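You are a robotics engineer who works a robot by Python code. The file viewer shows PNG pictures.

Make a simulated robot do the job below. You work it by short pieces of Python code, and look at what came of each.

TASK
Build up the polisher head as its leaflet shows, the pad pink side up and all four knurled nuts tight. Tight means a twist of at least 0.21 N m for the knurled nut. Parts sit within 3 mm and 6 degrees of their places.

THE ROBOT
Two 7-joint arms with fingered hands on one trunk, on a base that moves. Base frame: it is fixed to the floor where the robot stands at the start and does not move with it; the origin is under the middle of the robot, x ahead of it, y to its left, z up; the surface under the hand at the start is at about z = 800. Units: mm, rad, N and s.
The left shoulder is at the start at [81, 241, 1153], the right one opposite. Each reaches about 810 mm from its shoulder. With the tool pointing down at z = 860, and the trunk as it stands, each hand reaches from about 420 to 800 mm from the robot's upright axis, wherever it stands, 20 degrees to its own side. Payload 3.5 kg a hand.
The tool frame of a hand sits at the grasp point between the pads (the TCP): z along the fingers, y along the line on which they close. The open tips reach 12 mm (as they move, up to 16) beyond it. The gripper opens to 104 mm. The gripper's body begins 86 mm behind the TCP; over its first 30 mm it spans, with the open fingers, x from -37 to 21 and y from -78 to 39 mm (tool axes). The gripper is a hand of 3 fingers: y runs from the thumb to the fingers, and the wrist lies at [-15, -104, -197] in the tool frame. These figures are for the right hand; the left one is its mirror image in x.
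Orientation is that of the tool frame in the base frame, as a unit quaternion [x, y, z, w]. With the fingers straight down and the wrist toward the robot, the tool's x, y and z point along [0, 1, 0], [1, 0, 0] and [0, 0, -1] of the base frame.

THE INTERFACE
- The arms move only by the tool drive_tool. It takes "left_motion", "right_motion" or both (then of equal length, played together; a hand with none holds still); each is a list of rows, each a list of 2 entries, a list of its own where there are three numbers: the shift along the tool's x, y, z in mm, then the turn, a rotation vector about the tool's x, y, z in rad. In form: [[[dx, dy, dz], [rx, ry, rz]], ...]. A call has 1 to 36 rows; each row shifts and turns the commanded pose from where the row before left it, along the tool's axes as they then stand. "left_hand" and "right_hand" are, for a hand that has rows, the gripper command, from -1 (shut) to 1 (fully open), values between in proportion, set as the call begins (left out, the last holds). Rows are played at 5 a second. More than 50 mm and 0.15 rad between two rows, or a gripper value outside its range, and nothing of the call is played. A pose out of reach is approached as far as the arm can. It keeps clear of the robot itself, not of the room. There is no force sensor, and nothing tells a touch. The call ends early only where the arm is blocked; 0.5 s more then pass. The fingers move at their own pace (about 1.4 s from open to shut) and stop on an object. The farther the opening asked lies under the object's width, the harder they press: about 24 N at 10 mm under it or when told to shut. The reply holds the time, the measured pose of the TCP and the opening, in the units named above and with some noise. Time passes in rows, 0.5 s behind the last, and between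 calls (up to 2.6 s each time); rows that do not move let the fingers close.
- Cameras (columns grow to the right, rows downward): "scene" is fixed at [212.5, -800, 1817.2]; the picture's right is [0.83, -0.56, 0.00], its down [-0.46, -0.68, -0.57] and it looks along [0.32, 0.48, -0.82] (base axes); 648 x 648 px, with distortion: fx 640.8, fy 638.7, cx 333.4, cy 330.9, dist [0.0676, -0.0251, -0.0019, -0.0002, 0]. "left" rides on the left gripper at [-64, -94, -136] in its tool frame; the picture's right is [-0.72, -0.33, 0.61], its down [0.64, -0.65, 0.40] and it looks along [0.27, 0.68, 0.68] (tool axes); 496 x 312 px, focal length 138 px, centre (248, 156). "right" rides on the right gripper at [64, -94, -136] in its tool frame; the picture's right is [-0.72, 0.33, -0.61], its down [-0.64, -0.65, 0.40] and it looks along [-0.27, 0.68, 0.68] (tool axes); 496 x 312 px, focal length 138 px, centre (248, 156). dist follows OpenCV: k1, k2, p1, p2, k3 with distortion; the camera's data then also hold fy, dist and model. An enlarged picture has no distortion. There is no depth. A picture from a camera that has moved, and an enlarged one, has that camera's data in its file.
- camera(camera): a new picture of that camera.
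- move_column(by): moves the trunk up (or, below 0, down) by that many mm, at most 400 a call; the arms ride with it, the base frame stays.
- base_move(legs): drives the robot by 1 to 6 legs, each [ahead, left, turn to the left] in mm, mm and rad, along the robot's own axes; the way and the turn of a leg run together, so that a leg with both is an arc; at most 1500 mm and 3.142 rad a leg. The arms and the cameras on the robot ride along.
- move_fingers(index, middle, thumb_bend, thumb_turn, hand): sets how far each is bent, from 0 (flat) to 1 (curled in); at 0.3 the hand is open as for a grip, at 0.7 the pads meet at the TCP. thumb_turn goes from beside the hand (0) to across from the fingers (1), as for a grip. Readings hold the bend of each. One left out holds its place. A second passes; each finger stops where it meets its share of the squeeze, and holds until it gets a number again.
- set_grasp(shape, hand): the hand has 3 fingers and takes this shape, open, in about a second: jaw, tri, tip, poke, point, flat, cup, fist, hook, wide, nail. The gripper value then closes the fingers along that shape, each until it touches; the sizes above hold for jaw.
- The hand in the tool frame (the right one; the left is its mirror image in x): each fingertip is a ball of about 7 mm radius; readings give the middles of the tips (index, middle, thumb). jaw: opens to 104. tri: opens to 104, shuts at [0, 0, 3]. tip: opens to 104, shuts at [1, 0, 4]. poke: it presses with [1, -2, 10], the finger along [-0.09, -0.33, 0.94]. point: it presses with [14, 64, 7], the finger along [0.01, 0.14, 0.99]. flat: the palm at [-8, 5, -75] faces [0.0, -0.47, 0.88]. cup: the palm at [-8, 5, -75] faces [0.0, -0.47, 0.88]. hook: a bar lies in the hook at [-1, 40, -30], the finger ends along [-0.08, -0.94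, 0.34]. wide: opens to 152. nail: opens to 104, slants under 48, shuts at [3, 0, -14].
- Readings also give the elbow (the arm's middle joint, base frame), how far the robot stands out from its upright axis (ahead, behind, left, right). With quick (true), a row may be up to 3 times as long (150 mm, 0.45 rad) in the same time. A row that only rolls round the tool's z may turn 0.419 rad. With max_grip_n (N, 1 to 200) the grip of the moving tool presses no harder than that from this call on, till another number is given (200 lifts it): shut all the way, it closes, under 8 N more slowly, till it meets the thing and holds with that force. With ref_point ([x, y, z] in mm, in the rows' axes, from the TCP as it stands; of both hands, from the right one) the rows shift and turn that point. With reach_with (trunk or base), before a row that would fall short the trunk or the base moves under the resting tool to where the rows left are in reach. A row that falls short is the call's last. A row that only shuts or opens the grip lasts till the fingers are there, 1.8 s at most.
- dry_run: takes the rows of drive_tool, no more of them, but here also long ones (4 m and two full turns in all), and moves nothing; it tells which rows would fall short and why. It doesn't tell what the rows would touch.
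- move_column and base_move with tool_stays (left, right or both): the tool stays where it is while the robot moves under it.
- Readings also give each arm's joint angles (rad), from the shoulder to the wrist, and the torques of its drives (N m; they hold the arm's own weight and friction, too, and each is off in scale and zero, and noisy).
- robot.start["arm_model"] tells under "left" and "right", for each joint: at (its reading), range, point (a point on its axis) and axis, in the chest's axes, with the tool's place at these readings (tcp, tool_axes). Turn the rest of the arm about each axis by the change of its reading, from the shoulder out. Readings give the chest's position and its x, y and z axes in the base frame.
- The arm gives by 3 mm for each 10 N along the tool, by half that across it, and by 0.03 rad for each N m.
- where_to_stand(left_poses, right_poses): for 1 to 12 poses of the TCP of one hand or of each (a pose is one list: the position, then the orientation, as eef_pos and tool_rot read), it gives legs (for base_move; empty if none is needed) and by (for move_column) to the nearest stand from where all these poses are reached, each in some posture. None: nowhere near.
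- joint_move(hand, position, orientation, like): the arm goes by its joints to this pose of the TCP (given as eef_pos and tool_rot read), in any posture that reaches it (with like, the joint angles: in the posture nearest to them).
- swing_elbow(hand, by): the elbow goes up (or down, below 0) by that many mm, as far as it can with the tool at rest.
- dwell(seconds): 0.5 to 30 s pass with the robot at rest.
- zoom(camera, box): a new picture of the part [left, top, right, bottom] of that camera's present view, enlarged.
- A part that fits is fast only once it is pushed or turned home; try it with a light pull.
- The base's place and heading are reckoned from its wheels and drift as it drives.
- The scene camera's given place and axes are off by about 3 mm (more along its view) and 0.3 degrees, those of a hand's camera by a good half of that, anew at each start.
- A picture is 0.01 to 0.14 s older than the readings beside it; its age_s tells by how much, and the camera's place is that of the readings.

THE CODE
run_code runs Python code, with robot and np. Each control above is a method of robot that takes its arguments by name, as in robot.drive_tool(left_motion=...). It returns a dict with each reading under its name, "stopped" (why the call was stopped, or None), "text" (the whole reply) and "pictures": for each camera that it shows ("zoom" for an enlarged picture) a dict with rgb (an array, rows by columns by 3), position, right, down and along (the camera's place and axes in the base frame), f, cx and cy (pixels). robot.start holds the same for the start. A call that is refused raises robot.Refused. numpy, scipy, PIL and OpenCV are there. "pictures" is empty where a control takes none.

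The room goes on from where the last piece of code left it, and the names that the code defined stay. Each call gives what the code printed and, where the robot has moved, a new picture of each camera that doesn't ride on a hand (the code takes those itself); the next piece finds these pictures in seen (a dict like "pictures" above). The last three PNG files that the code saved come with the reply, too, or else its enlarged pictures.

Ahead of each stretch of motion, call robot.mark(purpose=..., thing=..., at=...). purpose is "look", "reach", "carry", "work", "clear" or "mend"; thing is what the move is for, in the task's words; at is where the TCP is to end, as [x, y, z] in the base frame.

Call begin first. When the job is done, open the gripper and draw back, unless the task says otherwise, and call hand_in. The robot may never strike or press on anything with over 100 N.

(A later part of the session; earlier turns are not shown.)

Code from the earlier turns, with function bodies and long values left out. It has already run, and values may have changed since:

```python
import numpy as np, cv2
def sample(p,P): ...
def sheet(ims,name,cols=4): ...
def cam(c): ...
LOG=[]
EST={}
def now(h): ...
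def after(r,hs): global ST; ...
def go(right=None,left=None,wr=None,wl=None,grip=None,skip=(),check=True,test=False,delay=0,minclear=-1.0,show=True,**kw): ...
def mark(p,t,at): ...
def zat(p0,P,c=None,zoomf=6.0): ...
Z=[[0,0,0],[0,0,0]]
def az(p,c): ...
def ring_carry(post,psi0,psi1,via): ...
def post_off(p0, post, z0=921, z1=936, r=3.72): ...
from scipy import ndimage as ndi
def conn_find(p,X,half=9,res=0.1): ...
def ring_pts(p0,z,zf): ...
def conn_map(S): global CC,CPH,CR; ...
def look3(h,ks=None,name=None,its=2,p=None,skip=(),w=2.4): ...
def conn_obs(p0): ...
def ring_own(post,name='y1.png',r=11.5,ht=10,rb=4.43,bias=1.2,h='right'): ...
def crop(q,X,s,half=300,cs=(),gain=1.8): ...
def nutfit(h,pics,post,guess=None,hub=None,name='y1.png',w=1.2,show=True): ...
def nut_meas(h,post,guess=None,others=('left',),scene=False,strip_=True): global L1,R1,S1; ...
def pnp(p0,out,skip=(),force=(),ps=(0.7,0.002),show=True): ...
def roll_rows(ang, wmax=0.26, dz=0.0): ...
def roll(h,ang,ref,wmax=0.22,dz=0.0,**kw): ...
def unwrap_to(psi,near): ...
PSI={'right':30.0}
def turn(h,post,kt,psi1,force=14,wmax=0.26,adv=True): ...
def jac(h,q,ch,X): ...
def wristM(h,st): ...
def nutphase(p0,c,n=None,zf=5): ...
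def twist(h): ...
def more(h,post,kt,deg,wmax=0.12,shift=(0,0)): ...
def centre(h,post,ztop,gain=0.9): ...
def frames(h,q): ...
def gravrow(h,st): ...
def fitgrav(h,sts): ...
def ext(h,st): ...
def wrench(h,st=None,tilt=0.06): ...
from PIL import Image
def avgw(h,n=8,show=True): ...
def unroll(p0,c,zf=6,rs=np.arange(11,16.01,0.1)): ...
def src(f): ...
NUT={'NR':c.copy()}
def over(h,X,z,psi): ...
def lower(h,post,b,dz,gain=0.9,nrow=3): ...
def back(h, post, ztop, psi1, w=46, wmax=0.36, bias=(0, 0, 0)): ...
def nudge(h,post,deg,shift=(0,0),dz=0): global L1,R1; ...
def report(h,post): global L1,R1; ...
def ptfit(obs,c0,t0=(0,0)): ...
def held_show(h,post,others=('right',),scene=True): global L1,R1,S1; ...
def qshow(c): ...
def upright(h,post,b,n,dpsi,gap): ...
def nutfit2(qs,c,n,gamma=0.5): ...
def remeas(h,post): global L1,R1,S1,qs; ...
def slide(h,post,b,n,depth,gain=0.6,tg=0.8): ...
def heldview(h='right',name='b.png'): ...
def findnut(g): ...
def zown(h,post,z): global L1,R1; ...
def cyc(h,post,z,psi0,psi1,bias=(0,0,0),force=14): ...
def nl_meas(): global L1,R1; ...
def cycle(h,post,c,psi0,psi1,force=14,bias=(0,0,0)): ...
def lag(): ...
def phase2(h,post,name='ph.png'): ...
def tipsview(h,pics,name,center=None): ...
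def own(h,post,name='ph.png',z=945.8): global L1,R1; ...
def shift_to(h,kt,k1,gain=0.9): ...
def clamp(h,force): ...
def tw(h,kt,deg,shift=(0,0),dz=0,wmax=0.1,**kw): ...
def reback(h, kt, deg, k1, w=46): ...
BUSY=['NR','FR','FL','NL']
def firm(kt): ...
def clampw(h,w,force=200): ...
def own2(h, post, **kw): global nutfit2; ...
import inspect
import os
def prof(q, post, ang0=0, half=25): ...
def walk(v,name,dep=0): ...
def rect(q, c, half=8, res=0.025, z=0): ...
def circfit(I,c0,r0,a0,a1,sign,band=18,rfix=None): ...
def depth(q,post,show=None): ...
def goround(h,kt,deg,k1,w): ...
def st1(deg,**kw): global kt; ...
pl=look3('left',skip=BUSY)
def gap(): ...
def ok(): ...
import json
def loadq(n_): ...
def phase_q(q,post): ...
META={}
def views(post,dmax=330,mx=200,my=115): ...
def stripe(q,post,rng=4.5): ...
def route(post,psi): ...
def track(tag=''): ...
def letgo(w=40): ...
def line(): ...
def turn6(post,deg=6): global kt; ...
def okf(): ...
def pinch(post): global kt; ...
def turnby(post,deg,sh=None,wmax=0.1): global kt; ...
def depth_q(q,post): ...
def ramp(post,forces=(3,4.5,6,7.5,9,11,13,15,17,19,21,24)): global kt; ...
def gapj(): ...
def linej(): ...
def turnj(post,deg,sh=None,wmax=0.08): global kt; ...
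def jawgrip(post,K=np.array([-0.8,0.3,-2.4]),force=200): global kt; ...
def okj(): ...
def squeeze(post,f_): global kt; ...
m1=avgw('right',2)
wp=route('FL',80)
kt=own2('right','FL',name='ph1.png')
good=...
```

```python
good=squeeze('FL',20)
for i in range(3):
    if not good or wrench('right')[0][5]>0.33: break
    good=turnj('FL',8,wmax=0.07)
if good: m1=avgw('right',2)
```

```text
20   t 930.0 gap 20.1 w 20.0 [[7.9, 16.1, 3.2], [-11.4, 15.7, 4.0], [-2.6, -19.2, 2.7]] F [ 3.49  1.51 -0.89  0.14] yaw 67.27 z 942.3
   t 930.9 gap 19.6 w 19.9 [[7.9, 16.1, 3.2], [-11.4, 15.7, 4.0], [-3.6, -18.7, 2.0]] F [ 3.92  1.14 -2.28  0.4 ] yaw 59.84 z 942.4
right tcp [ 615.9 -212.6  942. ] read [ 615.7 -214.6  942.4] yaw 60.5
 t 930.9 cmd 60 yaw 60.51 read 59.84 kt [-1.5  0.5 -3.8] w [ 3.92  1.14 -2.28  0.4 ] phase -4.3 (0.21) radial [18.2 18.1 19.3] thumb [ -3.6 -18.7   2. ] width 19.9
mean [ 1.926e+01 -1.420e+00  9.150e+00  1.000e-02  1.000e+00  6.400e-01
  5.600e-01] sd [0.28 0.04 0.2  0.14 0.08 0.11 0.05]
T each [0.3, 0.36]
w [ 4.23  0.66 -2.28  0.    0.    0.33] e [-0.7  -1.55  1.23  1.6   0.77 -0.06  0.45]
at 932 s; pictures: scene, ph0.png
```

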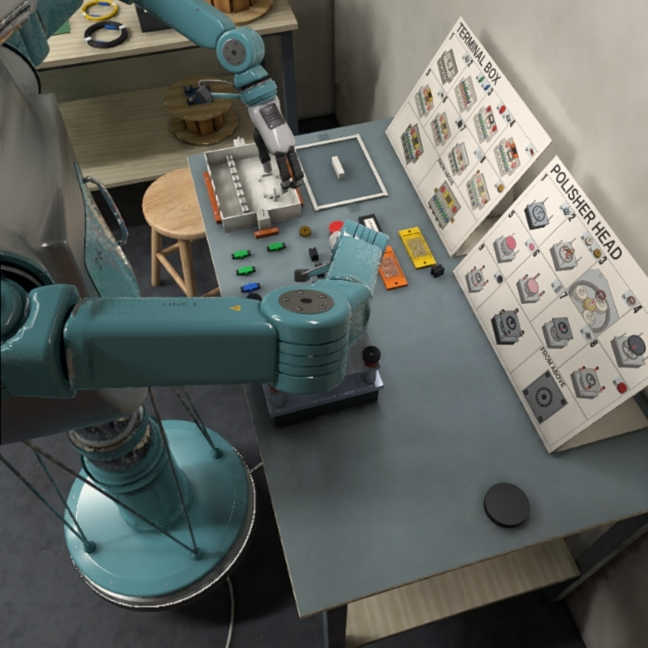

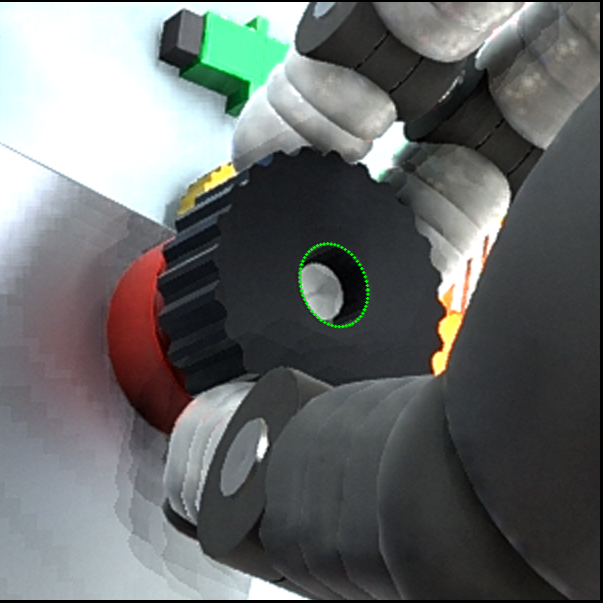

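```python
good=turnj('FL',6,wmax=0.07)
if good: letgo(44); kt=own2('right','FL',name='ph0.png')
track()
KP=np.array([-0.8,0.4,-2.0]); wp=route('NL',105); go(right=wp,wr=44,test=True)
```

```text
t 932.8 gap 19.4 w 19.4 [[6.3, 16.1, 2.3], [-11.6, 14.3, 4.0], [-0.4, -19.2, 3.1]] F [4.15 4.67 2.14 0.44] yaw 53.64 z 941.4
right tcp [ 616.8 -213.2  942.1] read [ 617.2 -214.7  941.4] yaw 54.3
 t 932.8 cmd 54 yaw 54.29 read 53.64 kt [-0.4  0.6 -3.7] w [4.15 4.67 2.14 0.44] phase 3.0 (0.21) radial [16.9 17.7 19.8] thumb [ -0.4 -19.2   3.1] width 19.4
right tcp [ 616.6 -211.6  942. ] read [ 617.3 -213.2  942.6] yaw 53.8
 t 934.2 cmd 54 yaw 53.84 read 53.27 kt [-1.6 -0.6 -3.8] w [ 0.23 -0.99 -1.   -0.03] phase 3.5 (0.24) radial [31.  31.2 30.5] thumb [ -0.5 -31.1   3.3] width 43.3
left tcp [637.9  36.6 984.2] read [638.6  36.6 985.6] yaw -85.4
 934.2 NL 1.8(2.7,50) NR 3.4(1.1,50) FR -2.1(1.6,42) FL 0.1(0.8,49)
right rows 13 clear 5.7 nFL @0
every row is in reach
right fingertips at the last pose, as now bent (base frame): [[453.0, -141.0, 940.0], [470.0, -137.0, 940.0], [474.0, -198.0, 941.0]]
at 934 s; pictures: scene, ph0.png
```

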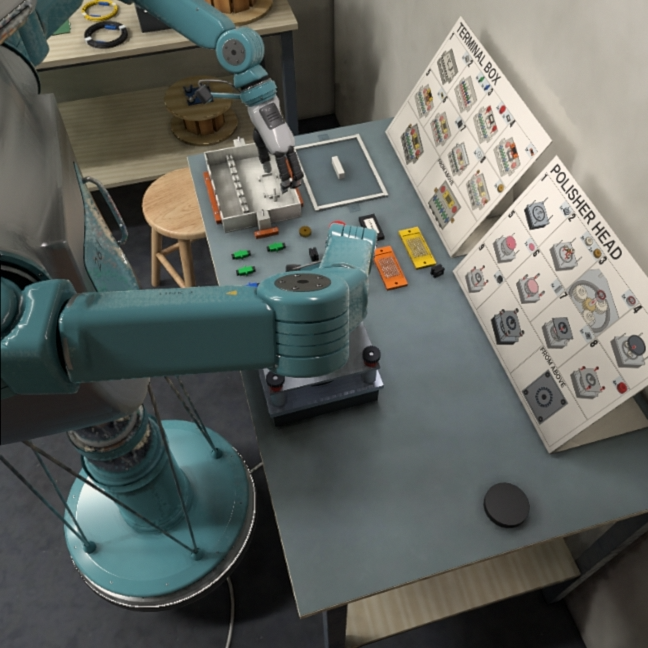

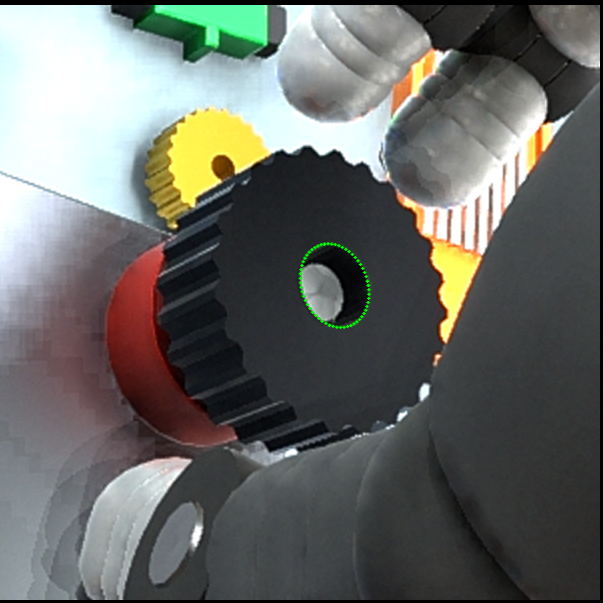

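```python
mark('reach','knurled nut',wp[-1][0])
go(right=wp,wr=44,minclear=2); PSI['right']=105; EST.clear()
kt=own2('right','NL',name='ph1.png'); m0=avgw('right',2)
assert np.abs(kt-[-0.8,0.3,-2.4]).max()<4.8
good=jawgrip('NL',K=np.array([-0.9,0.4,-2.8]),force=17)
if good: good=turnj('NL',12,wmax=0.07)
```

```text
right rows 13 clear 5.7 nFL @0
right at [ 466.2 -166.1  943.4] err [ 1.9  2.  -0.4] [ 0.07  0.36 -0.75] w 43.3 stopped None
right tcp [ 465.9 -167.3  943.9] read [ 466.2 -166.1  943.4] yaw 104.9
 t 937.3 cmd 105 yaw 104.86 read 104.25 kt [ 1.5  0.4 -1.9] w [-0.04 -0.16  0.35 -0.06] phase 5.8 (0.16) radial [29.4 31.2 30.3] thumb [  0.  -29.9   2.8] width 43.3
mean [17.34  0.    7.97 -0.16  0.52  0.33  0.14] sd [0.04 0.25 0.06 0.01 0.01 0.01 0.04]
T each [-0.01, 0.04]
w [ 0.42 -0.49 -0.9  -0.   -0.    0.01] e [-0.13  0.34  0.2   0.17  0.04 -0.04  0.02]
   t 940.6 gap 20.3 w 19.4 [[5.5, 17.4, 5.3], [-10.8, 15.5, 4.8], [0.1, -18.9, 3.2]] F [ 0.24 -1.94 -0.57 -0.04] yaw 104.25 z 942.9
   t 941.4 gap 20.3 w 18.8 [[5.5, 17.4, 5.3], [-10.8, 15.5, 4.8], [0.1, -18.9, 3.2]] F [-0.17 -1.6  -0.27 -0.04] yaw 104.25 z 942.9
right tcp [ 463.6 -168.   943.7] read [ 463.9 -167.9  942.9] yaw 104.5
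 t 941.4 cmd 105 yaw 104.53 read 104.25 kt [-1.1  0.8 -2.1] w [-0.17 -1.6  -0.27 -0.04] phase 5.2 (0.19) radial [17.9 17.6 19.7] thumb [  0.1 -18.9   3.2] width 18.8
   t 942.6 gap 20.3 w 17.4 [[5.9, 16.1, 4.7], [-10.8, 15.5, 4.8], [-1.0, -19.5, 2.9]] F [-0.03 -0.84  0.5  -0.  ] yaw 92.29 z 942.9
right tcp [ 463.1 -167.9  943.5] read [ 463.8 -167.7  942.9] yaw 92.8
 t 942.6 cmd 93 yaw 92.81 read 92.29 kt [-1.2  0.6 -2.3] w [-0.03 -0.84  0.5  -0.  ] phase -2.0 (0.18) radial [17.1 17.8 20.1] thumb [ -1.  -19.5   2.9] width 17.4
at 943 s; pictures: scene, ph1.png, ph0.png
```

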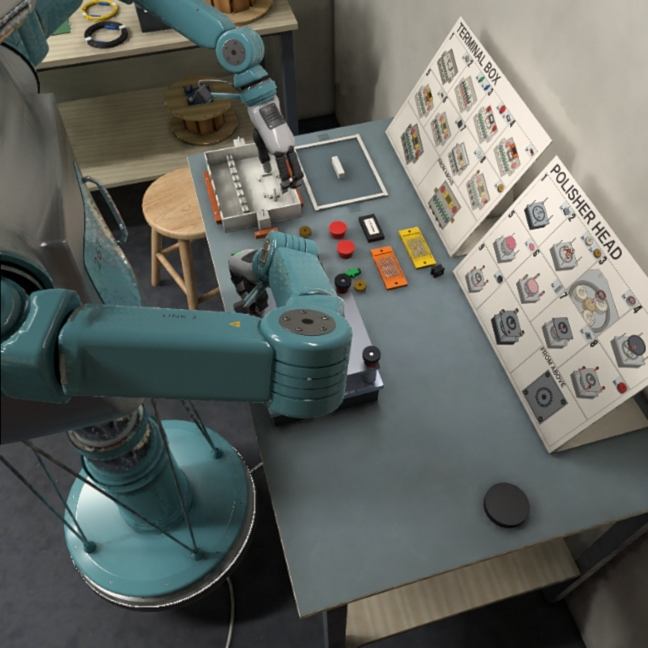

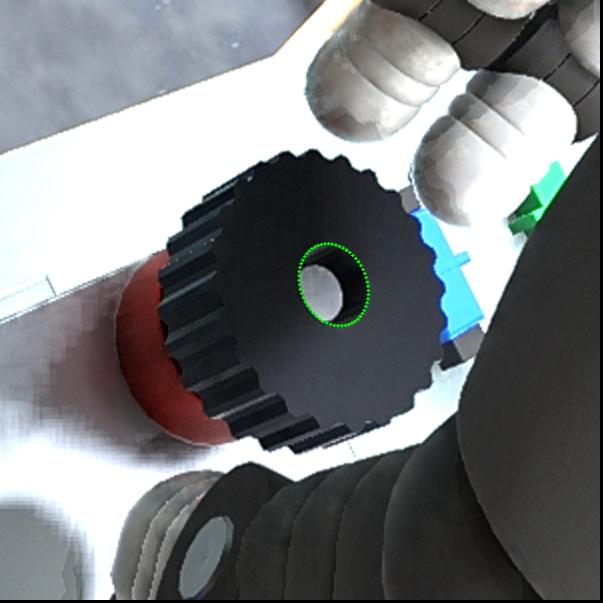

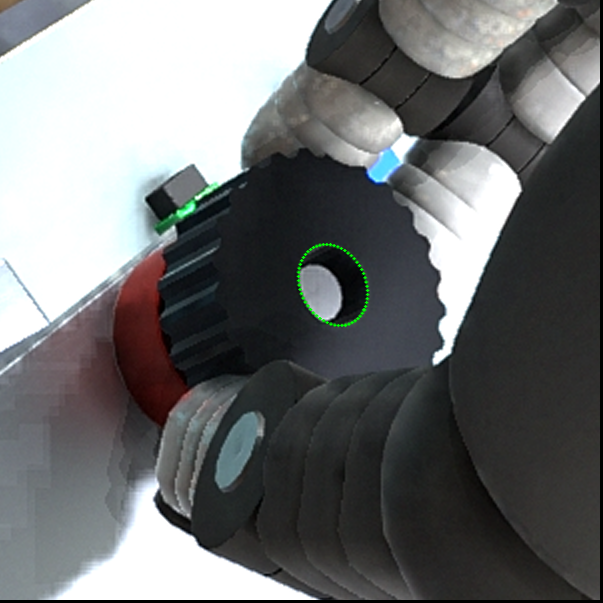

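```python
good=squeeze('NL',20)
for i in range(6):
    if not good or wrench('right')[0][5]>0.33: break
    good=turnj('NL',10 if wrench('right')[0][5]<0.25 else 8,wmax=0.07)
```

```text
20   t 943.1 gap 20.3 w 17.1 [[5.9, 16.1, 4.7], [-10.8, 15.5, 4.8], [-1.0, -19.5, 2.9]] F [ 0.11 -0.26  0.81  0.05] yaw 92.41 z 942.9
   t 944.3 gap 20.3 w 17.0 [[5.9, 16.1, 4.7], [-10.8, 15.5, 4.8], [-1.0, -19.5, 2.9]] F [ 2.18 -2.63 -0.36  0.14] yaw 82.43 z 945.2
right tcp [ 463.1 -167.7  943.7] read [ 463.3 -166.9  945.2] yaw 82.9
 t 944.3 cmd 83 yaw 82.88 read 82.43 kt [-1.2  0.8 -2.1] w [ 2.18 -2.63 -0.36  0.14] phase 4.1 (0.19) radial [16.9 17.6 20.3] thumb [ -1.  -19.5   2.9] width 17.0
   t 945.3 gap 20.3 w 16.8 [[5.9, 16.1, 4.7], [-10.8, 15.5, 4.8], [-1.0, -19.5, 2.9]] F [ 1.85 -1.7   0.3   0.22] yaw 72.39 z 945.2
right tcp [ 463.1 -167.6  943.8] read [ 463.6 -166.9  945.2] yaw 72.9
 t 945.3 cmd 73 yaw 72.94 read 72.39 kt [-1.   0.8 -2. ] w [ 1.85 -1.7   0.3   0.22] phase -6.5 (0.19) radial [16.7 17.7 20.3] thumb [ -1.  -19.5   2.9] width 16.8
   t 946.4 gap 20.2 w 16.3 [[6.9, 15.9, 4.9], [-10.8, 15.5, 4.8], [-1.0, -19.5, 2.9]] F [ 2.54 -1.21 -1.95  0.34] yaw 62.82 z 945.3
right tcp [ 462.9 -167.3  944.3] read [ 463.7 -166.7  945.3] yaw 63.2
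 t 946.4 cmd 63 yaw 63.18 read 62.82 kt [-1.2  1.  -1.5] w [ 2.54 -1.21 -1.95  0.34] phase 0.1 (0.18) radial [17.  17.4 20.5] thumb [ -1.  -19.5   2.9] width 16.3
at 946 s; pictures: scene, ph0.png
```

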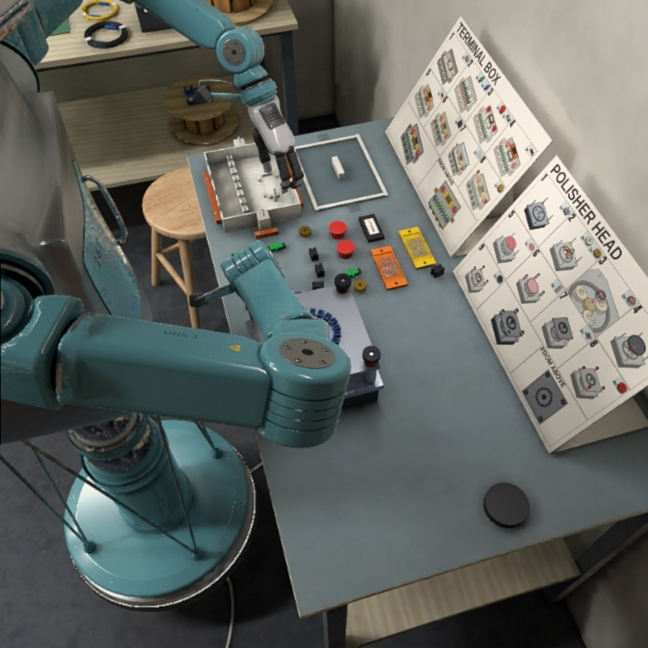

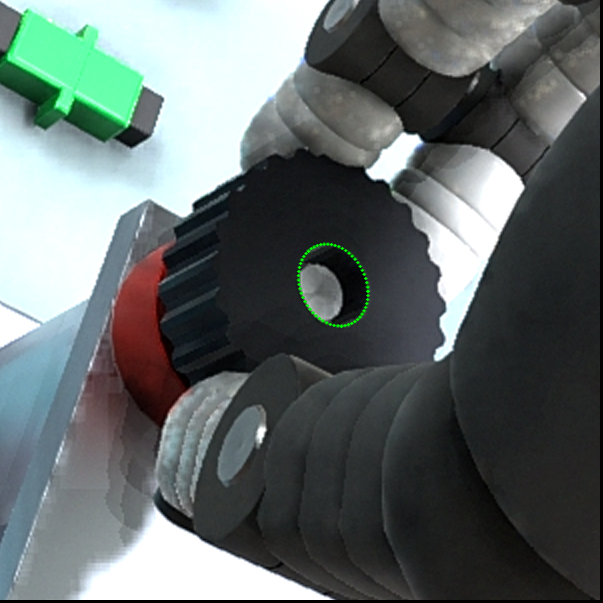

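```python
good=turnj('NL',6,wmax=0.07)
if good: letgo(44); kt=own2('right','NL',name='ph0.png')
m0=avgw('right',2); track()
KP=np.array([-0.8,0.4,-2.0])
for psi in (225,215,200):
    wp=route('NR',psi); 
    try: go(right=wp,wr=44,test=True)
    except Exception as e: print(psi,e)
```

```text
t 947.6 gap 20.2 w 15.4 [[6.9, 15.9, 4.9], [-10.8, 15.5, 4.8], [-1.0, -19.5, 2.9]] F [ 0.51 -0.81 -2.11  0.28] yaw 56.76 z 944.0
right tcp [ 463.3 -167.6  943.8] read [ 464.7 -167.3  944. ] yaw 57.5
 t 947.6 cmd 57 yaw 57.52 read 56.76 kt [-0.5  0.6 -2. ] w [ 0.51 -0.81 -2.11  0.28] phase -5.1 (0.17) radial [17.  18.1 20.1] thumb [ -1.  -19.5   2.9] width 15.4
right tcp [ 463.3 -167.6  943.9] read [ 464.6 -167.4  944.2] yaw 57.0
 t 949.1 cmd 57 yaw 57.02 read 56.28 kt [-0.6  0.7 -1.9] w [-0.    0.71  0.92  0.02] phase -4.2 (0.20) radial [29.1 30.5 31.7] thumb [  0.5 -31.    3.3] width 43.5
mean [ 1.518e+01 -2.800e-01  7.530e+00  4.300e-01 -1.000e-02  6.700e-01
  1.200e-01] sd [0.04 0.16 0.03 0.03 0.   0.04 0.01]
T each [-0.01, 0.02]
w [0.21 0.37 0.43 0.   0.   0.  ] e [-0.38 -0.16  0.15  0.01  0.03  0.02  0.01]
left tcp [638.3  36.8 984.4] read [638.6  36.6 985.6] yaw -85.5
 950.1 NL 4.0(1.9,33) NR 5.6(1.0,5) FR -2.0(1.2,43) FL 0.5(1.3,50)
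right rows 27 clear 7.9 nNL @0
every row is in reach
right fingertips at the last pose, as now bent (base frame): [[401.0, -345.0, 939.0], [389.0, -332.0, 939.0], [439.0, -299.0, 940.0]]
right rows 26 clear 7.8 nNL @0
every row is in reach
right fingertips at the last pose, as now bent (base frame): [[397.0, -341.0, 938.0], [387.0, -327.0, 938.0], [442.0, -303.0, 940.0]]
right rows 24 clear 7.8 nNL @0
every row is in reach
right fingertips at the last pose, as now bent (base frame): [[392.0, -335.0, 938.0], [387.0, -319.0, 938.0], [446.0, -310.0, 940.0]]
at 950 s; pictures: scene, ph0.png
```

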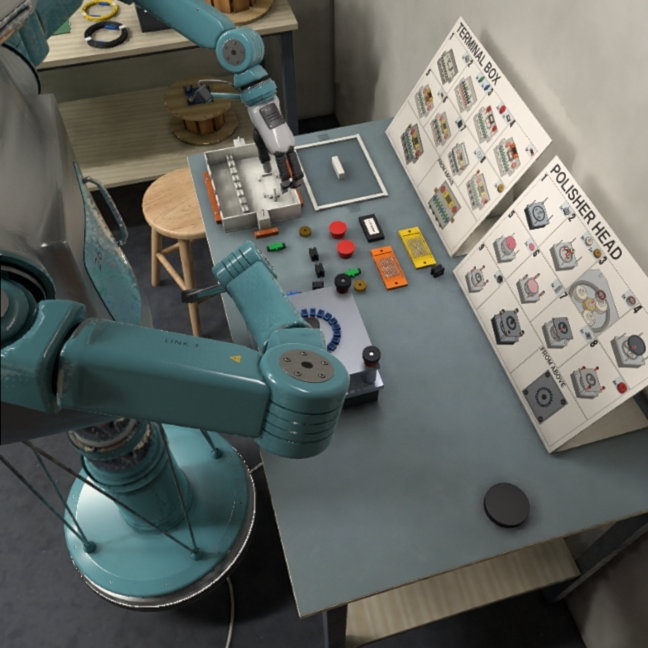

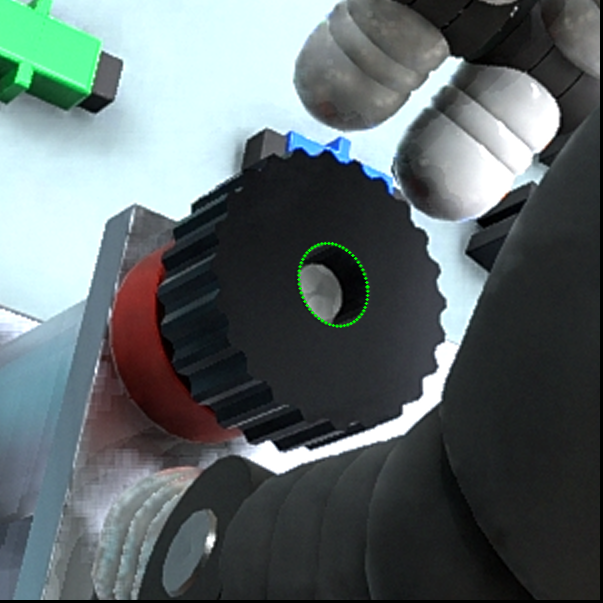

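```python
wp=route('NR',222); mark('reach','knurled nut',wp[-1][0])
go(right=wp,wr=44,minclear=2); PSI['right']=222; EST.clear()
kt=own2('right','NR',name='ph1.png'); m0=avgw('right',2); track()
pr=look3('right',skip=BUSY)
print('free',[round(float(depth_q(zat(pr,NUT['NR']-[0,0,2],zoomf=zf),'NR')[2]),2) for zf in (4.6,5,5.4,6)])
assert np.abs(kt-[-0.8,0.3,-2.4]).max()<4.8
good=jawgrip('NR',K=np.array([-1.0,0.4,-3.0]),force=17)
if good: good=squeeze('NR',22)
if good: kt=own2('right','NR',name='ph0.png')
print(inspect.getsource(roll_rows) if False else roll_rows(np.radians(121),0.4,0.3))
```

```text
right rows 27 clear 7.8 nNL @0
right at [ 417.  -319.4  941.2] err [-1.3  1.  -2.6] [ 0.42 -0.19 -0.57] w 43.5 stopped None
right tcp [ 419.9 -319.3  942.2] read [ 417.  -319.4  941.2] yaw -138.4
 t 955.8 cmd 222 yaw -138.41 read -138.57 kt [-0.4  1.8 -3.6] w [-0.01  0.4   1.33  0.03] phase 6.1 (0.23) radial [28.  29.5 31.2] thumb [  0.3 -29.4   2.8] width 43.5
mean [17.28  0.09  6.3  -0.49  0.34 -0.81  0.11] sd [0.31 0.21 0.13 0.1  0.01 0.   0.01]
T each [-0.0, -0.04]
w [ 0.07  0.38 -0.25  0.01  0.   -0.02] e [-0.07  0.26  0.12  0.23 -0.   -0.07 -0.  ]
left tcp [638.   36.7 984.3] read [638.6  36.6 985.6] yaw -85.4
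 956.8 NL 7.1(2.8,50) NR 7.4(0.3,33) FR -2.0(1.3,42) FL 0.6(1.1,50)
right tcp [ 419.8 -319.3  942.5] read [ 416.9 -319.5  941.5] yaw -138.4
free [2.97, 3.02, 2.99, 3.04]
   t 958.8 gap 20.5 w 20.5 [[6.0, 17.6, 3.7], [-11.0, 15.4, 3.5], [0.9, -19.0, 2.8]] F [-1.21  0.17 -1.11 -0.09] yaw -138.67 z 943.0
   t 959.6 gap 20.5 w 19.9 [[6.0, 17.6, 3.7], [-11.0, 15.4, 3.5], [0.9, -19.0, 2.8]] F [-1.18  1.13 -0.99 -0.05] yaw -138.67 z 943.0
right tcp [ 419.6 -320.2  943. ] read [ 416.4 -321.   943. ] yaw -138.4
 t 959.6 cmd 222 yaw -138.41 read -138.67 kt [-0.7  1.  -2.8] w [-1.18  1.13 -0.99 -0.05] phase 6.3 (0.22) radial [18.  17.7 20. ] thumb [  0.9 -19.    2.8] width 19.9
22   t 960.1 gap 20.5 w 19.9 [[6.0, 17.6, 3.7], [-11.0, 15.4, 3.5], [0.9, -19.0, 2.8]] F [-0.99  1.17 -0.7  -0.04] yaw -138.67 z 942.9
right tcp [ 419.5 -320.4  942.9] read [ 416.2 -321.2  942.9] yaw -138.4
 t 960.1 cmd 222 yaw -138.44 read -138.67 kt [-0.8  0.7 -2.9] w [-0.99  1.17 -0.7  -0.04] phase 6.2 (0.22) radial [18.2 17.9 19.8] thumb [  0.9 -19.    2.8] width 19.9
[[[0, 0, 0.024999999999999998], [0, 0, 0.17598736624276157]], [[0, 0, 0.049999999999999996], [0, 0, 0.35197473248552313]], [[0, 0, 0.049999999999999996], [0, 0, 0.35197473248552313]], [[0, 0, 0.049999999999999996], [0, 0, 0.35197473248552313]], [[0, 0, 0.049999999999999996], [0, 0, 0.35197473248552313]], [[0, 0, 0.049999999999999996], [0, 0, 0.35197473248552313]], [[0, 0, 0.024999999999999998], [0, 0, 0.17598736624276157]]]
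at 960 s; pictures: scene, ph1.png, ph0.png
```

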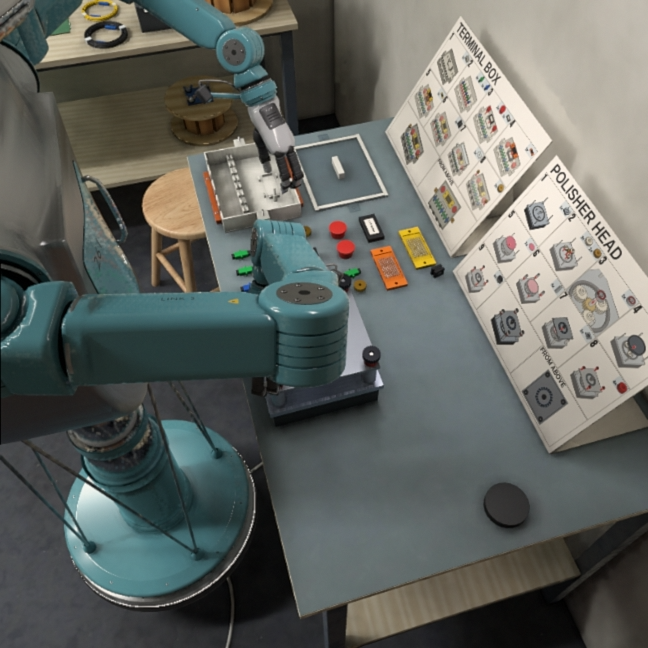

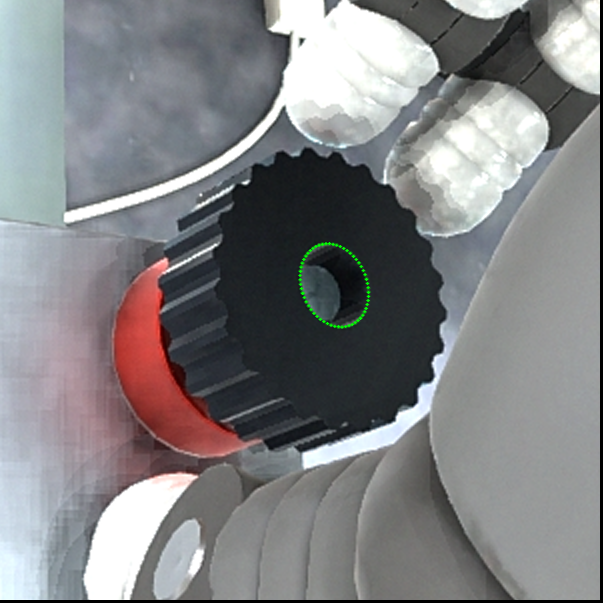

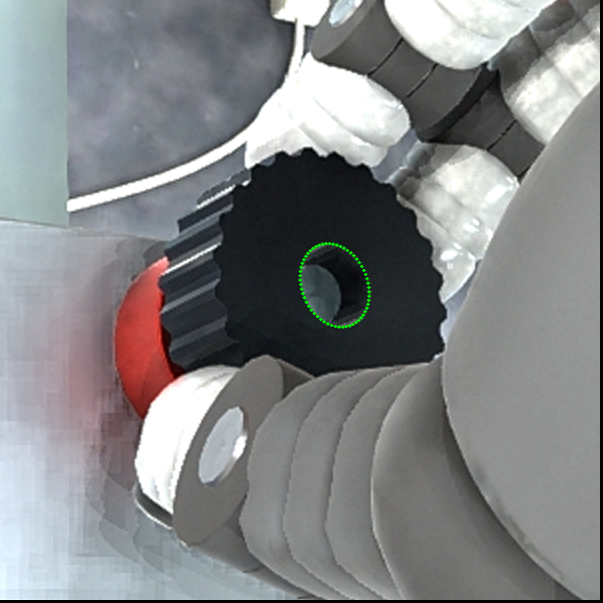

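```python
def sweep1(angs):
    mark('work','knurled nut',now('right')[0]); Fw=wrench('right')[0][:3]; ref=kt[:2]-0.4*Fw[:2]
    rows=[[[0,0,0.3*a/sum(angs)],[0,0,a]] for a in angs]
    t=robot.dry_run(right_motion=rows)['text']; assert 'short' not in t,t
    r=robot.drive_tool(right_motion=rows,ref_point=[float(ref[0]),float(ref[1]),0.]); after(r,0); EST.pop('right',None); PSI['right']-=round(np.degrees(sum(angs))); print(r['stopped']); linej()
sweep1([0.2,0.39,0.39,0.39,0.39,0.335])
good=okj() and gapj()>16.5
if good:
    kt=own2('right','NR',name='ph0.png')
else:
    letgo(44); print('opened'); kt=own2('right','NR',name='ph0.png')
    pr=look3('right',skip=BUSY); print('depth',[round(float(depth_q(zat(pr,NUT['NR']-[0,0,2],zoomf=zf),'NR')[2]),2) for zf in (4.6,5,5.4,6)]); track()
```

```text
None
   t 961.8 gap 12.3 w 17.5 [[8.3, 13.9, 2.8], [-11.7, 13.5, 2.5], [0.1, -13.6, 2.1]] F [-4.13  7.77 12.23  0.02] yaw 101.02 z 947.3
opened
right tcp [ 417.3 -320.6  943.3] read [ 417.  -320.9  942.7] yaw 101.5
 t 963.0 cmd 102 yaw 101.50 read 101.36 kt [-1.4  1.  -2.5] w [ 0.04  0.65  0.62 -0.11] phase 4.6 (0.17) radial [28.9 29.9 31.2] thumb [ -0.5 -30.2   2.8] width 43.3
right tcp [ 417.3 -320.6  943.3] read [ 417.  -320.9  942.7] yaw 101.5
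depth [2.56, 2.61, 2.63, 2.6]
left tcp [638.   36.8 984.4] read [638.7  36.7 985.7] yaw -85.4
 963.0 NL 7.4(2.9,50) NR 6.0(2.6,28) FR -1.4(1.3,45) FL 1.3(1.3,50)
at 963 s; pictures: scene, ph0.png
```

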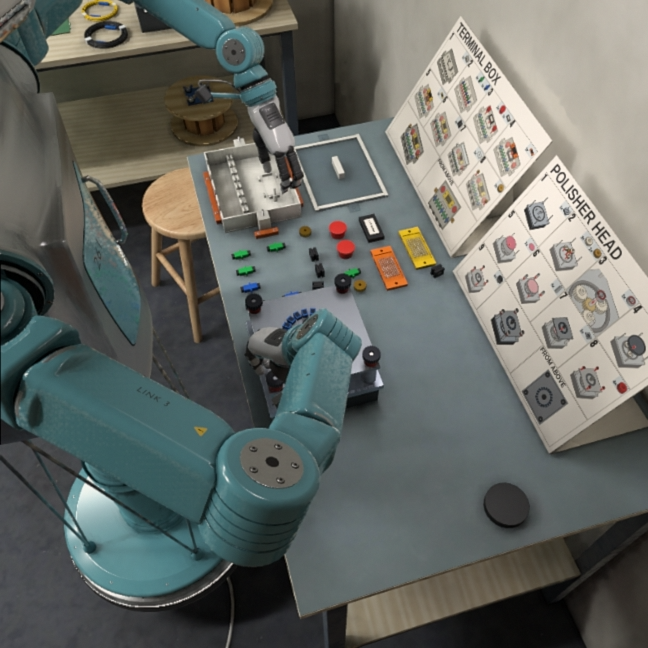

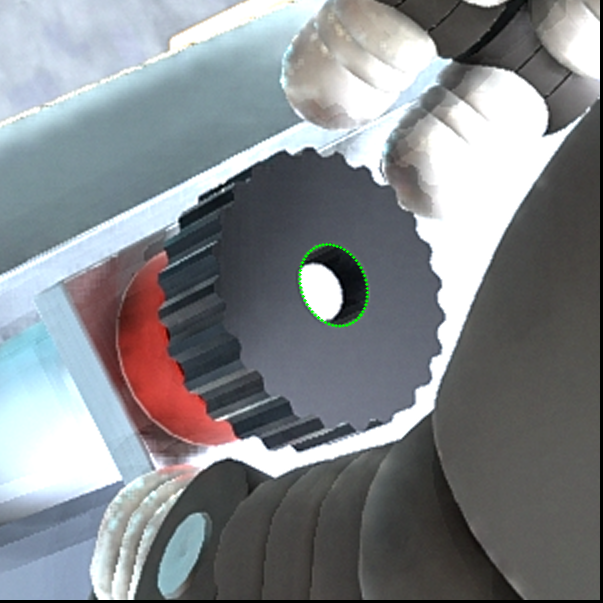

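```python
def refresh():
    for f in os.listdir('pics'):
        if f.endswith('_zoom.json'):
            n_=int(f.split('_')[0])
            if n_>=2800 and n_ not in META: META[n_]=json.load(open('pics/'+f))
refresh(); DP={}
for post,sel in (('NR',lambda n:n>2800),('NL',lambda n:n>7000),('FR',lambda n:n>7000),('FL',lambda n:n>7000)):
    o=[]
    for n_,dd in sorted(views(post,185,50,50)):
        if sel(n_):
            try:
                q=loadq(n_); rh,rt,dp=depth_q(q,post); j=META[n_]; ps=int(np.degrees(np.arctan2(*(NUT[post]-j['position'])[[1,0]]))+34)%360; ph=phase_q(q,post)[0]; DP[n_]=(post,ps,dp,ph)
                o.append('%d(%d,%d):%s/%.0f'%(n_,ps,j['f']/138+.5,'%.2f'%dp if abs(rh-4.38)<0.15 and abs(rt-2.95)<0.2 else '-',ph))
            except Exception as e: o.append('%d:x'%n_)
    print(post,' '.join(o))
pl=look3('left',skip=BUSY); sheet([crop(zat(pl,NUT['NR']-[0,0,10],zoomf=6),NUT['NR']-[0,0,10],5.0)],'a.png',2)
```

```text
Traceback (most recent call last):
  File "code396", line 12, in <module>
    q=loadq(n_); rh,rt,dp=depth_q(q,post); j=META[n_]; ps=int(np.degrees(np.arctan2(*(NUT[post]-j['position'])[[1,0]]))+34)%360; ph=phase_q(q,post)[0]; DP[n_]=(post,ps,dp,ph)
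                                                                                                                                    ~~~~~~~^^^^^^^^
  File "code357", line 7, in phase_q
    c1,n1,e=gfit(items,[(c+[dx,dy,0],(0,0)) for dx in (-4.5,-3,-1.5,0,1.5,3,4.5) for dy in (-4.5,-3,-1.5,0,1.5,3,4.5)],w=1.0); cc,n,e=nutfit2([q],c1,n)
            ~~~~^^^^^^^^^^^^^^^^^^^^^^^^^^^^^^^^^^^^^^^^^^^^^^^^^^^^^^^^^^^^^^^^^^^^^^^^^^^^^^^^^^^^^^^^^^^^^^^^^^^^^^^^^^^^^
  File "code68", line 11, in gfit
    try: c,n,e=fit3(items,np.array(c,float),t,w=w,it=5); res.append((score3(items,c,n),c,n,e))
               ~~~~^^^^^^^^^^^^^^^^^^^^^^^^^^^^^^^^^^^^
<run_path>.BrokenOff: this piece has run for an hour
at 963 s; pictures: none, as the robot has not moved
```

```python
import time
print(len(DP))
for post in ('NR','NL','FR','FL'):
    print(post,' '.join('%d(%d,%d):%.2f/%.0f'%(n_,v[1],META[n_]['f']/138+.5,v[2],v[3]) for n_,v in sorted(DP.items()) if v[0]==post))
```

```text
58
NR 2827(27,5):3.75/-6 2881(26,5):3.08/4 2910(173,5):3.14/4 2913(173,5):3.13/4 2949(118,5):2.91/-4 2951(118,5):2.92/-4 2953(118,5):2.92/-4 2989(93,5):2.80/2 2991(93,5):2.76/2 3025(63,5):2.68/3 3027(63,5):2.68/3 3061(25,5):2.58/1 3065(25,5):2.60/1 3111(183,5):2.63/1 3115(183,5):2.63/1 3163(147,5):2.55/1 3165(147,5):2.52/2 3174(147,6):2.52/1 3211(148,5):2.34/-4 3239(128,5):2.39/4 3259(128,6):2.44/4 3260(128,5):2.38/4 3281(128,6):2.53/3 3282(128,5):2.60/3 3303(127,6):2.55/4 3304(127,5):2.43/3 6968(110,6):2.65/-5 6984(110,5):2.62/-4 6985(110,6):2.65/-4 6995(110,6):2.70/-1 7006(110,6):2.72/0 7027(139,6):2.72/0 7043(139,6):2.61/1 7052(128,6):2.70/-0 7068(225,6):2.92/-2 7080(225,5):2.95/-2 7081(225,6):2.90/-2 7102(225,6):2.89/-2 7115(225,6):2.95/-2 7125(164,6):2.63/-3 7136(152,6):2.72/-5 7145(152,5):2.63/-5 7146(152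,5):2.69/-5 7147(152,5):2.67/-5 7148(152,6):2.73/-5 7162(225,6):3.09/6 7174(225,5):2.94/6 7175(225,5):3.05/6 7176(225,5):2.94/6 7177(225,6):3.02/6 7524(221,6):3.03/6 7543(221,5):2.94/6 7544(221,5):2.98/6 7545(221,5):2.96/6 7546(221,6):3.01/6 7560(221,6):2.91/6 7572(221,6):3.01/6 7582(100,6):2.60/4
NL 
FR 
FL
at 963 s; pictures: none, as the robot has not moved
```

```python
t0=time.time()
P,R=now('right'); Xn=P+R@kt; acc=[]
def rect2(q,c,half=16,res=0.04):
    g=np.arange(-half,half,res); A,B=np.meshgrid(g,-g); Pp=c+np.c_[A.ravel(),B.ravel(),0*A.ravel()]; return sample(q,Pp).reshape(len(g),len(g),3)
for k in range(10):
    q=zat(pr,Xn+[0.3*(k%3-1),0.3*(k//3-1),0],zoomf=6+0.25*k); acc.append(rect2(q,Xn))
M=np.mean(acc,0).mean(2); Hh=M-ndi.gaussian_filter(M,25); 
Image.fromarray(np.hstack([np.clip(255*(M/255)**0.6,0,255),np.clip(128+Hh*25,0,255)]).astype(np.uint8)).save('a.png'); print(time.time()-t0)
```

```text
8.642710447311401
at 963 s; pictures: a.png
```

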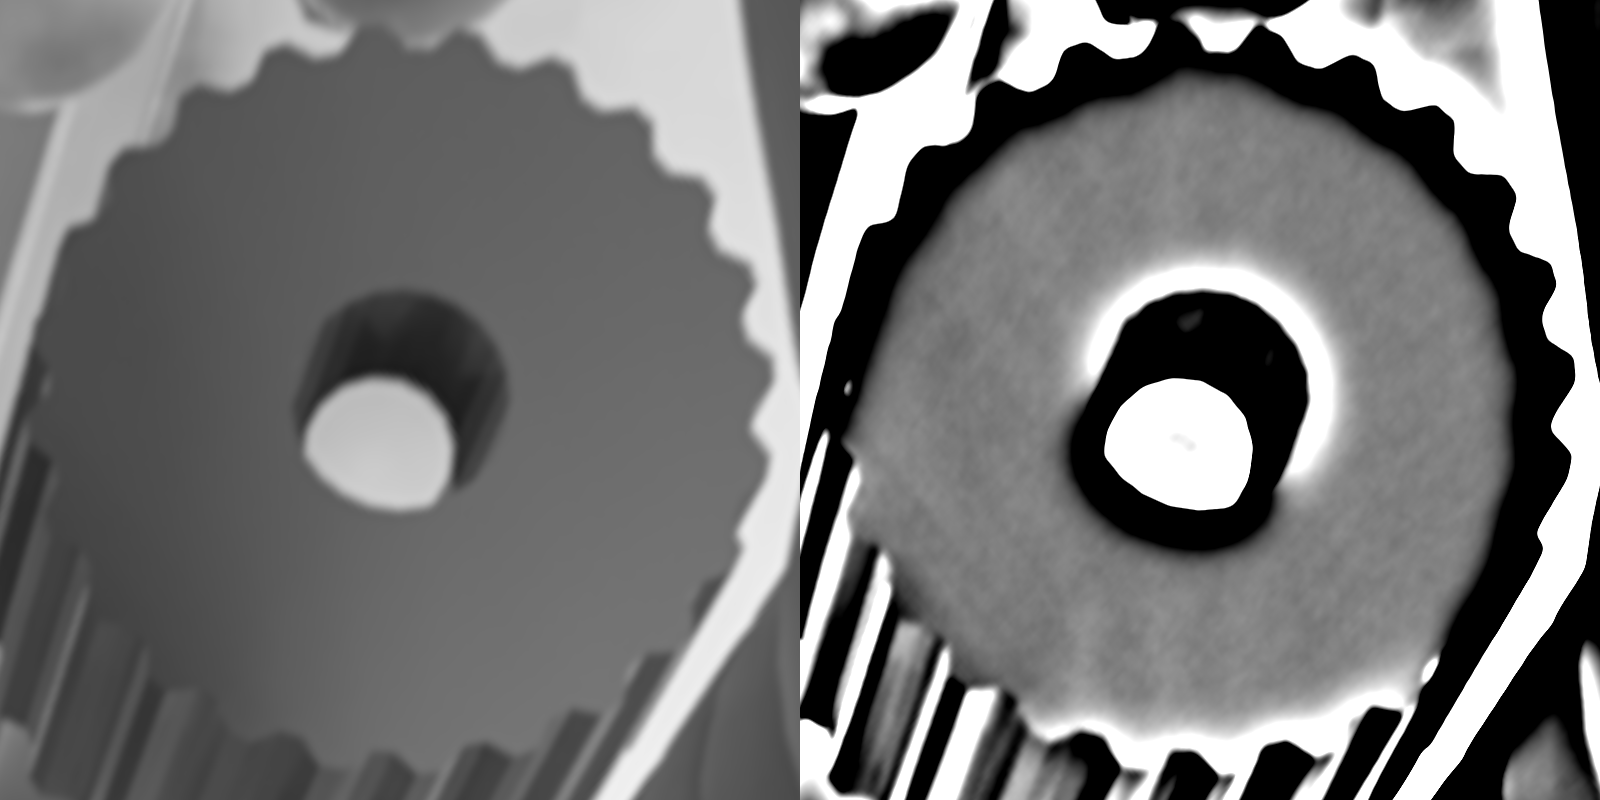

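```python
import time, types, inspect
import os, json
from PIL import Image
ps=cam('scene'); 
Image.fromarray(ps['rgb']).save('a.png')
qs=zat(ps,NUT['NR']-[0,0,3],zoomf=6); Image.fromarray(qs['rgb']).save('b.png')
pr=look3('right',skip=BUSY); qr=zat(pr,NUT['NR'],zoomf=6); 
pl=look3('left',skip=BUSY); ql=zat(pl,NUT['NR'],zoomf=6)
print(qs['rgb'].shape,qr['rgb'].shape,ql['rgb'].shape,qs['f'],qr['f'],ql['f'],qr['position'],ql['position'])
W_=max(qr['rgb'].shape[1],ql['rgb'].shape[1])
Image.fromarray(np.vstack([qr['rgb'],ql['rgb']]) if qr['rgb'].shape==ql['rgb'].shape else qr['rgb']).save('c.png')
```

```text
right tcp [ 417.3 -320.6  943.3] read [ 417.  -320.9  942.7] yaw 101.5
left tcp [638.   36.7 984.3] read [638.7  36.7 985.7] yaw -85.4
(648, 648, 3) (312, 496, 3) (312, 496, 3) 3837.1 827.3 827.3 [ 374.82384427 -424.28597192 1078.01094666] [ 567.2727291   127.3418345  1120.87701589]
at 963 s; pictures: a.png, b.png, c.png
```

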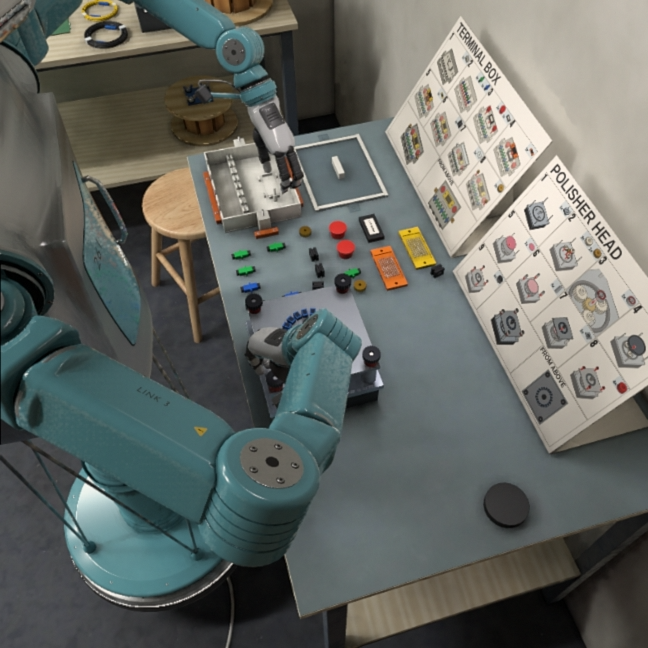

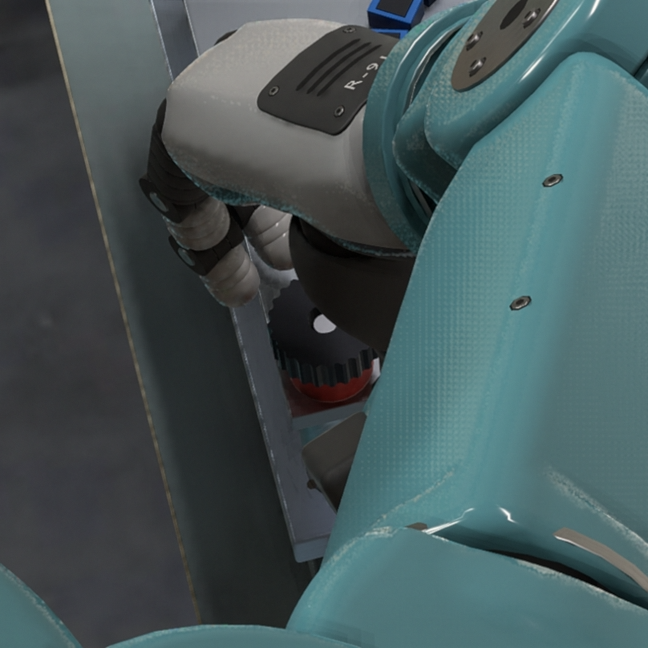

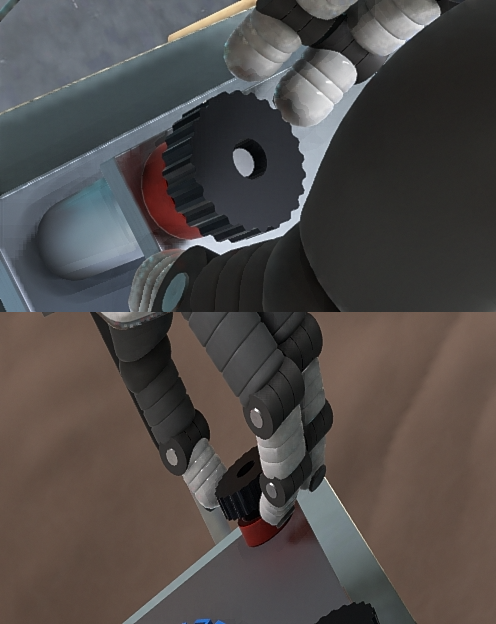

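```python
refresh()
sc=[]
for n_,j in META.items():
    if abs(j['position'][2]-1817)<10:
        row=[]
        for post in NUT:
            d=NUT[post]-np.array(j['position']); x=np.array([d@np.array(j['right']),d@np.array(j['down']),d@np.array(j['along'])]); uv=j['f']*x[:2]/x[2]+[j['cx'],j['cy']]
            if 30<uv[0]<618 and 30<uv[1]<618: row.append(post)
        sc.append((n_,round(j['f']),row))
sc.sort(); print(len(sc)); print([s for s in sc if s[2]])
fs_=sorted(os.listdir('pics'),key=lambda f:int(f.split('_')[0])); print(fs_[-12:])
print([f for f in fs_ if 'scene' in f and f.endswith('png')][-70:])
print(type(LOG),len(LOG)); print(LOG[-1] if len(str(LOG[-1]))<1500 else str(LOG[-1])[:1500])
```

```text
31
[(4212, 3843, ['FL']), (4215, 3843, ['FL']), (4216, 3840, ['FL']), (4220, 3843, ['FL']), (4223, 3843, ['FL']), (4244, 3843, ['FL']), (4247, 3843, ['FL']), (4248, 3840, ['FL']), (4269, 3843, ['FL']), (4272, 3843, ['FL']), (4273, 3840, ['FL']), (4277, 3843, ['FL']), (4294, 3843, ['FL']), (4297, 3843, ['FL']), (4298, 3840, ['FL']), (4302, 3843, ['FL']), (4320, 3843, ['FL']), (4341, 3843, ['FL']), (4363, 3843, ['FL']), (4405, 3846, ['NR']), (4432, 3843, ['FL']), (5297, 3840, ['NL']), (5300, 3840, ['NL']), (5358, 3840, ['NL']), (5647, 3840, ['FL']), (7611, 3837, ['NR'])]
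['7616_zoom.png', '7616_zoom.json', '7617_zoom.png', '7617_zoom.json', '7618_left.json', '7618_left.png', '7619_zoom.json', '7619_zoom.png', '7620_zoom.json', '7620_zoom.png', '7621_zoom.png', '7621_zoom.json']
['5779_scene.png', '5786_scene.png', '5807_scene.png', '5817_scene.png', '5836_scene.png', '5846_scene.png', '5856_scene.png', '5880_scene.png', '5902_scene.png', '5943_scene.png', '5974_scene.png', '5990_scene.png', '6009_scene.png', '6019_scene.png', '6069_scene.png', '6157_scene.png', '6178_scene.png', '6196_scene.png', '6249_scene.png', '6276_scene.png', '6292_scene.png', '6315_scene.png', '6338_scene.png', '6359_scene.png', '6378_scene.png', '6397_scene.png', '6447_scene.png', '6509_scene.png', '6538_scene.png', '6573_scene.png', '6589_scene.png', '6637_scene.png', '6668_scene.png', '6693_scene.png', '6716_scene.png', '6745_scene.png', '6747_scene.png', '6776_scene.png', '6792_scene.png', '6812_scene.png', '6835_scene.png', '6855_scene.png', '6899_scene.png', '6928_scene.png', '6941_scene.png', '6986_scene.png', '6996_scene.png', '7007_scene.png', '7030_scene.png', '7044_scene.png', '7053_scene.png', '7089_scene.png', '7116_scene.png', '7137_scene.png', '7186_scene.png', '7206_scene.png', '7222_scene.png', '7233_scene.png', '7250_scene.png', '7268_scene.png', '7290_scene.png', '7351_scene.png', '7371_scene.png', '7410_scene.png', '7443_scene.png', '7477_scene.png', '7511_scene.png', '7573_scene.png', '7599_scene.png', '7610_scene.png']
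<class 'list'> 545
{'stopped': None, 'clock': 963.0, 'left_eef_pos': [638.7, 36.7, 985.7], 'left_tool_rot': [0.999, 0.039, 0.0, -0.001], 'left_gripper_width': 46.0, 'left_shape': 'jaw', 'left_bend': [0.52, 0.52, 0.5, 1.0], 'left_fingertips': [[-8.3, 30.3, 3.2], [11.2, 29.8, 3.4], [-1.0, -32.2, 2.7]], 'left_joint angles': [1.609, 1.168, -1.958, 1.85, 1.92, -0.651, -0.785], 'left_joint torques': [9.48, 0.1, 5.19, 0.14, 0.17, 0.23, 0.1], 'left_elbow': [486.1, 342.6, 1289.8], 'right_eef_pos': [417.0, -320.9, 942.7], 'right_tool_rot': [-0.099, 0.995, 0.001, 0.0], 'right_gripper_width': 43.3, 'right_shape': 'jaw', 'right_bend': [0.53, 0.53, 0.54, 1.0], 'right_fingertips': [[5.6, 29.1, 4.1], [-10.9, 29.3, 4.5], [-0.5, -30.2, 2.8]], 'right_joint angles': [1.48, 0.857, -1.953, 1.936, 1.972, -0.843, -1.302], 'right_joint torques': [14.82, 0.03, 6.99, -0.04, 0.6, -0.02, 0.04], 'right_elbow': [268.2, -592.1, 1264.6], "right joints allow a turn about the tool's z of": [0.524, -3.316], 'trunk travel left (down, up)': [-400.0, 354.0], 'robot x, y, heading': [157.1, -84.8, -0.308], 'stands out': [465.0, 240.0, 578.0, 522.0], 'chest position': [176.9, -92.1, 1306.7], 'chest axes': [[0.9527, -0.2976, -0.0613], [0.2981, 0.9545, -0.0001], [0.0585, -0.0182, 0.9981]]}
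at 963 s; pictures: none, as the robot has not moved
```

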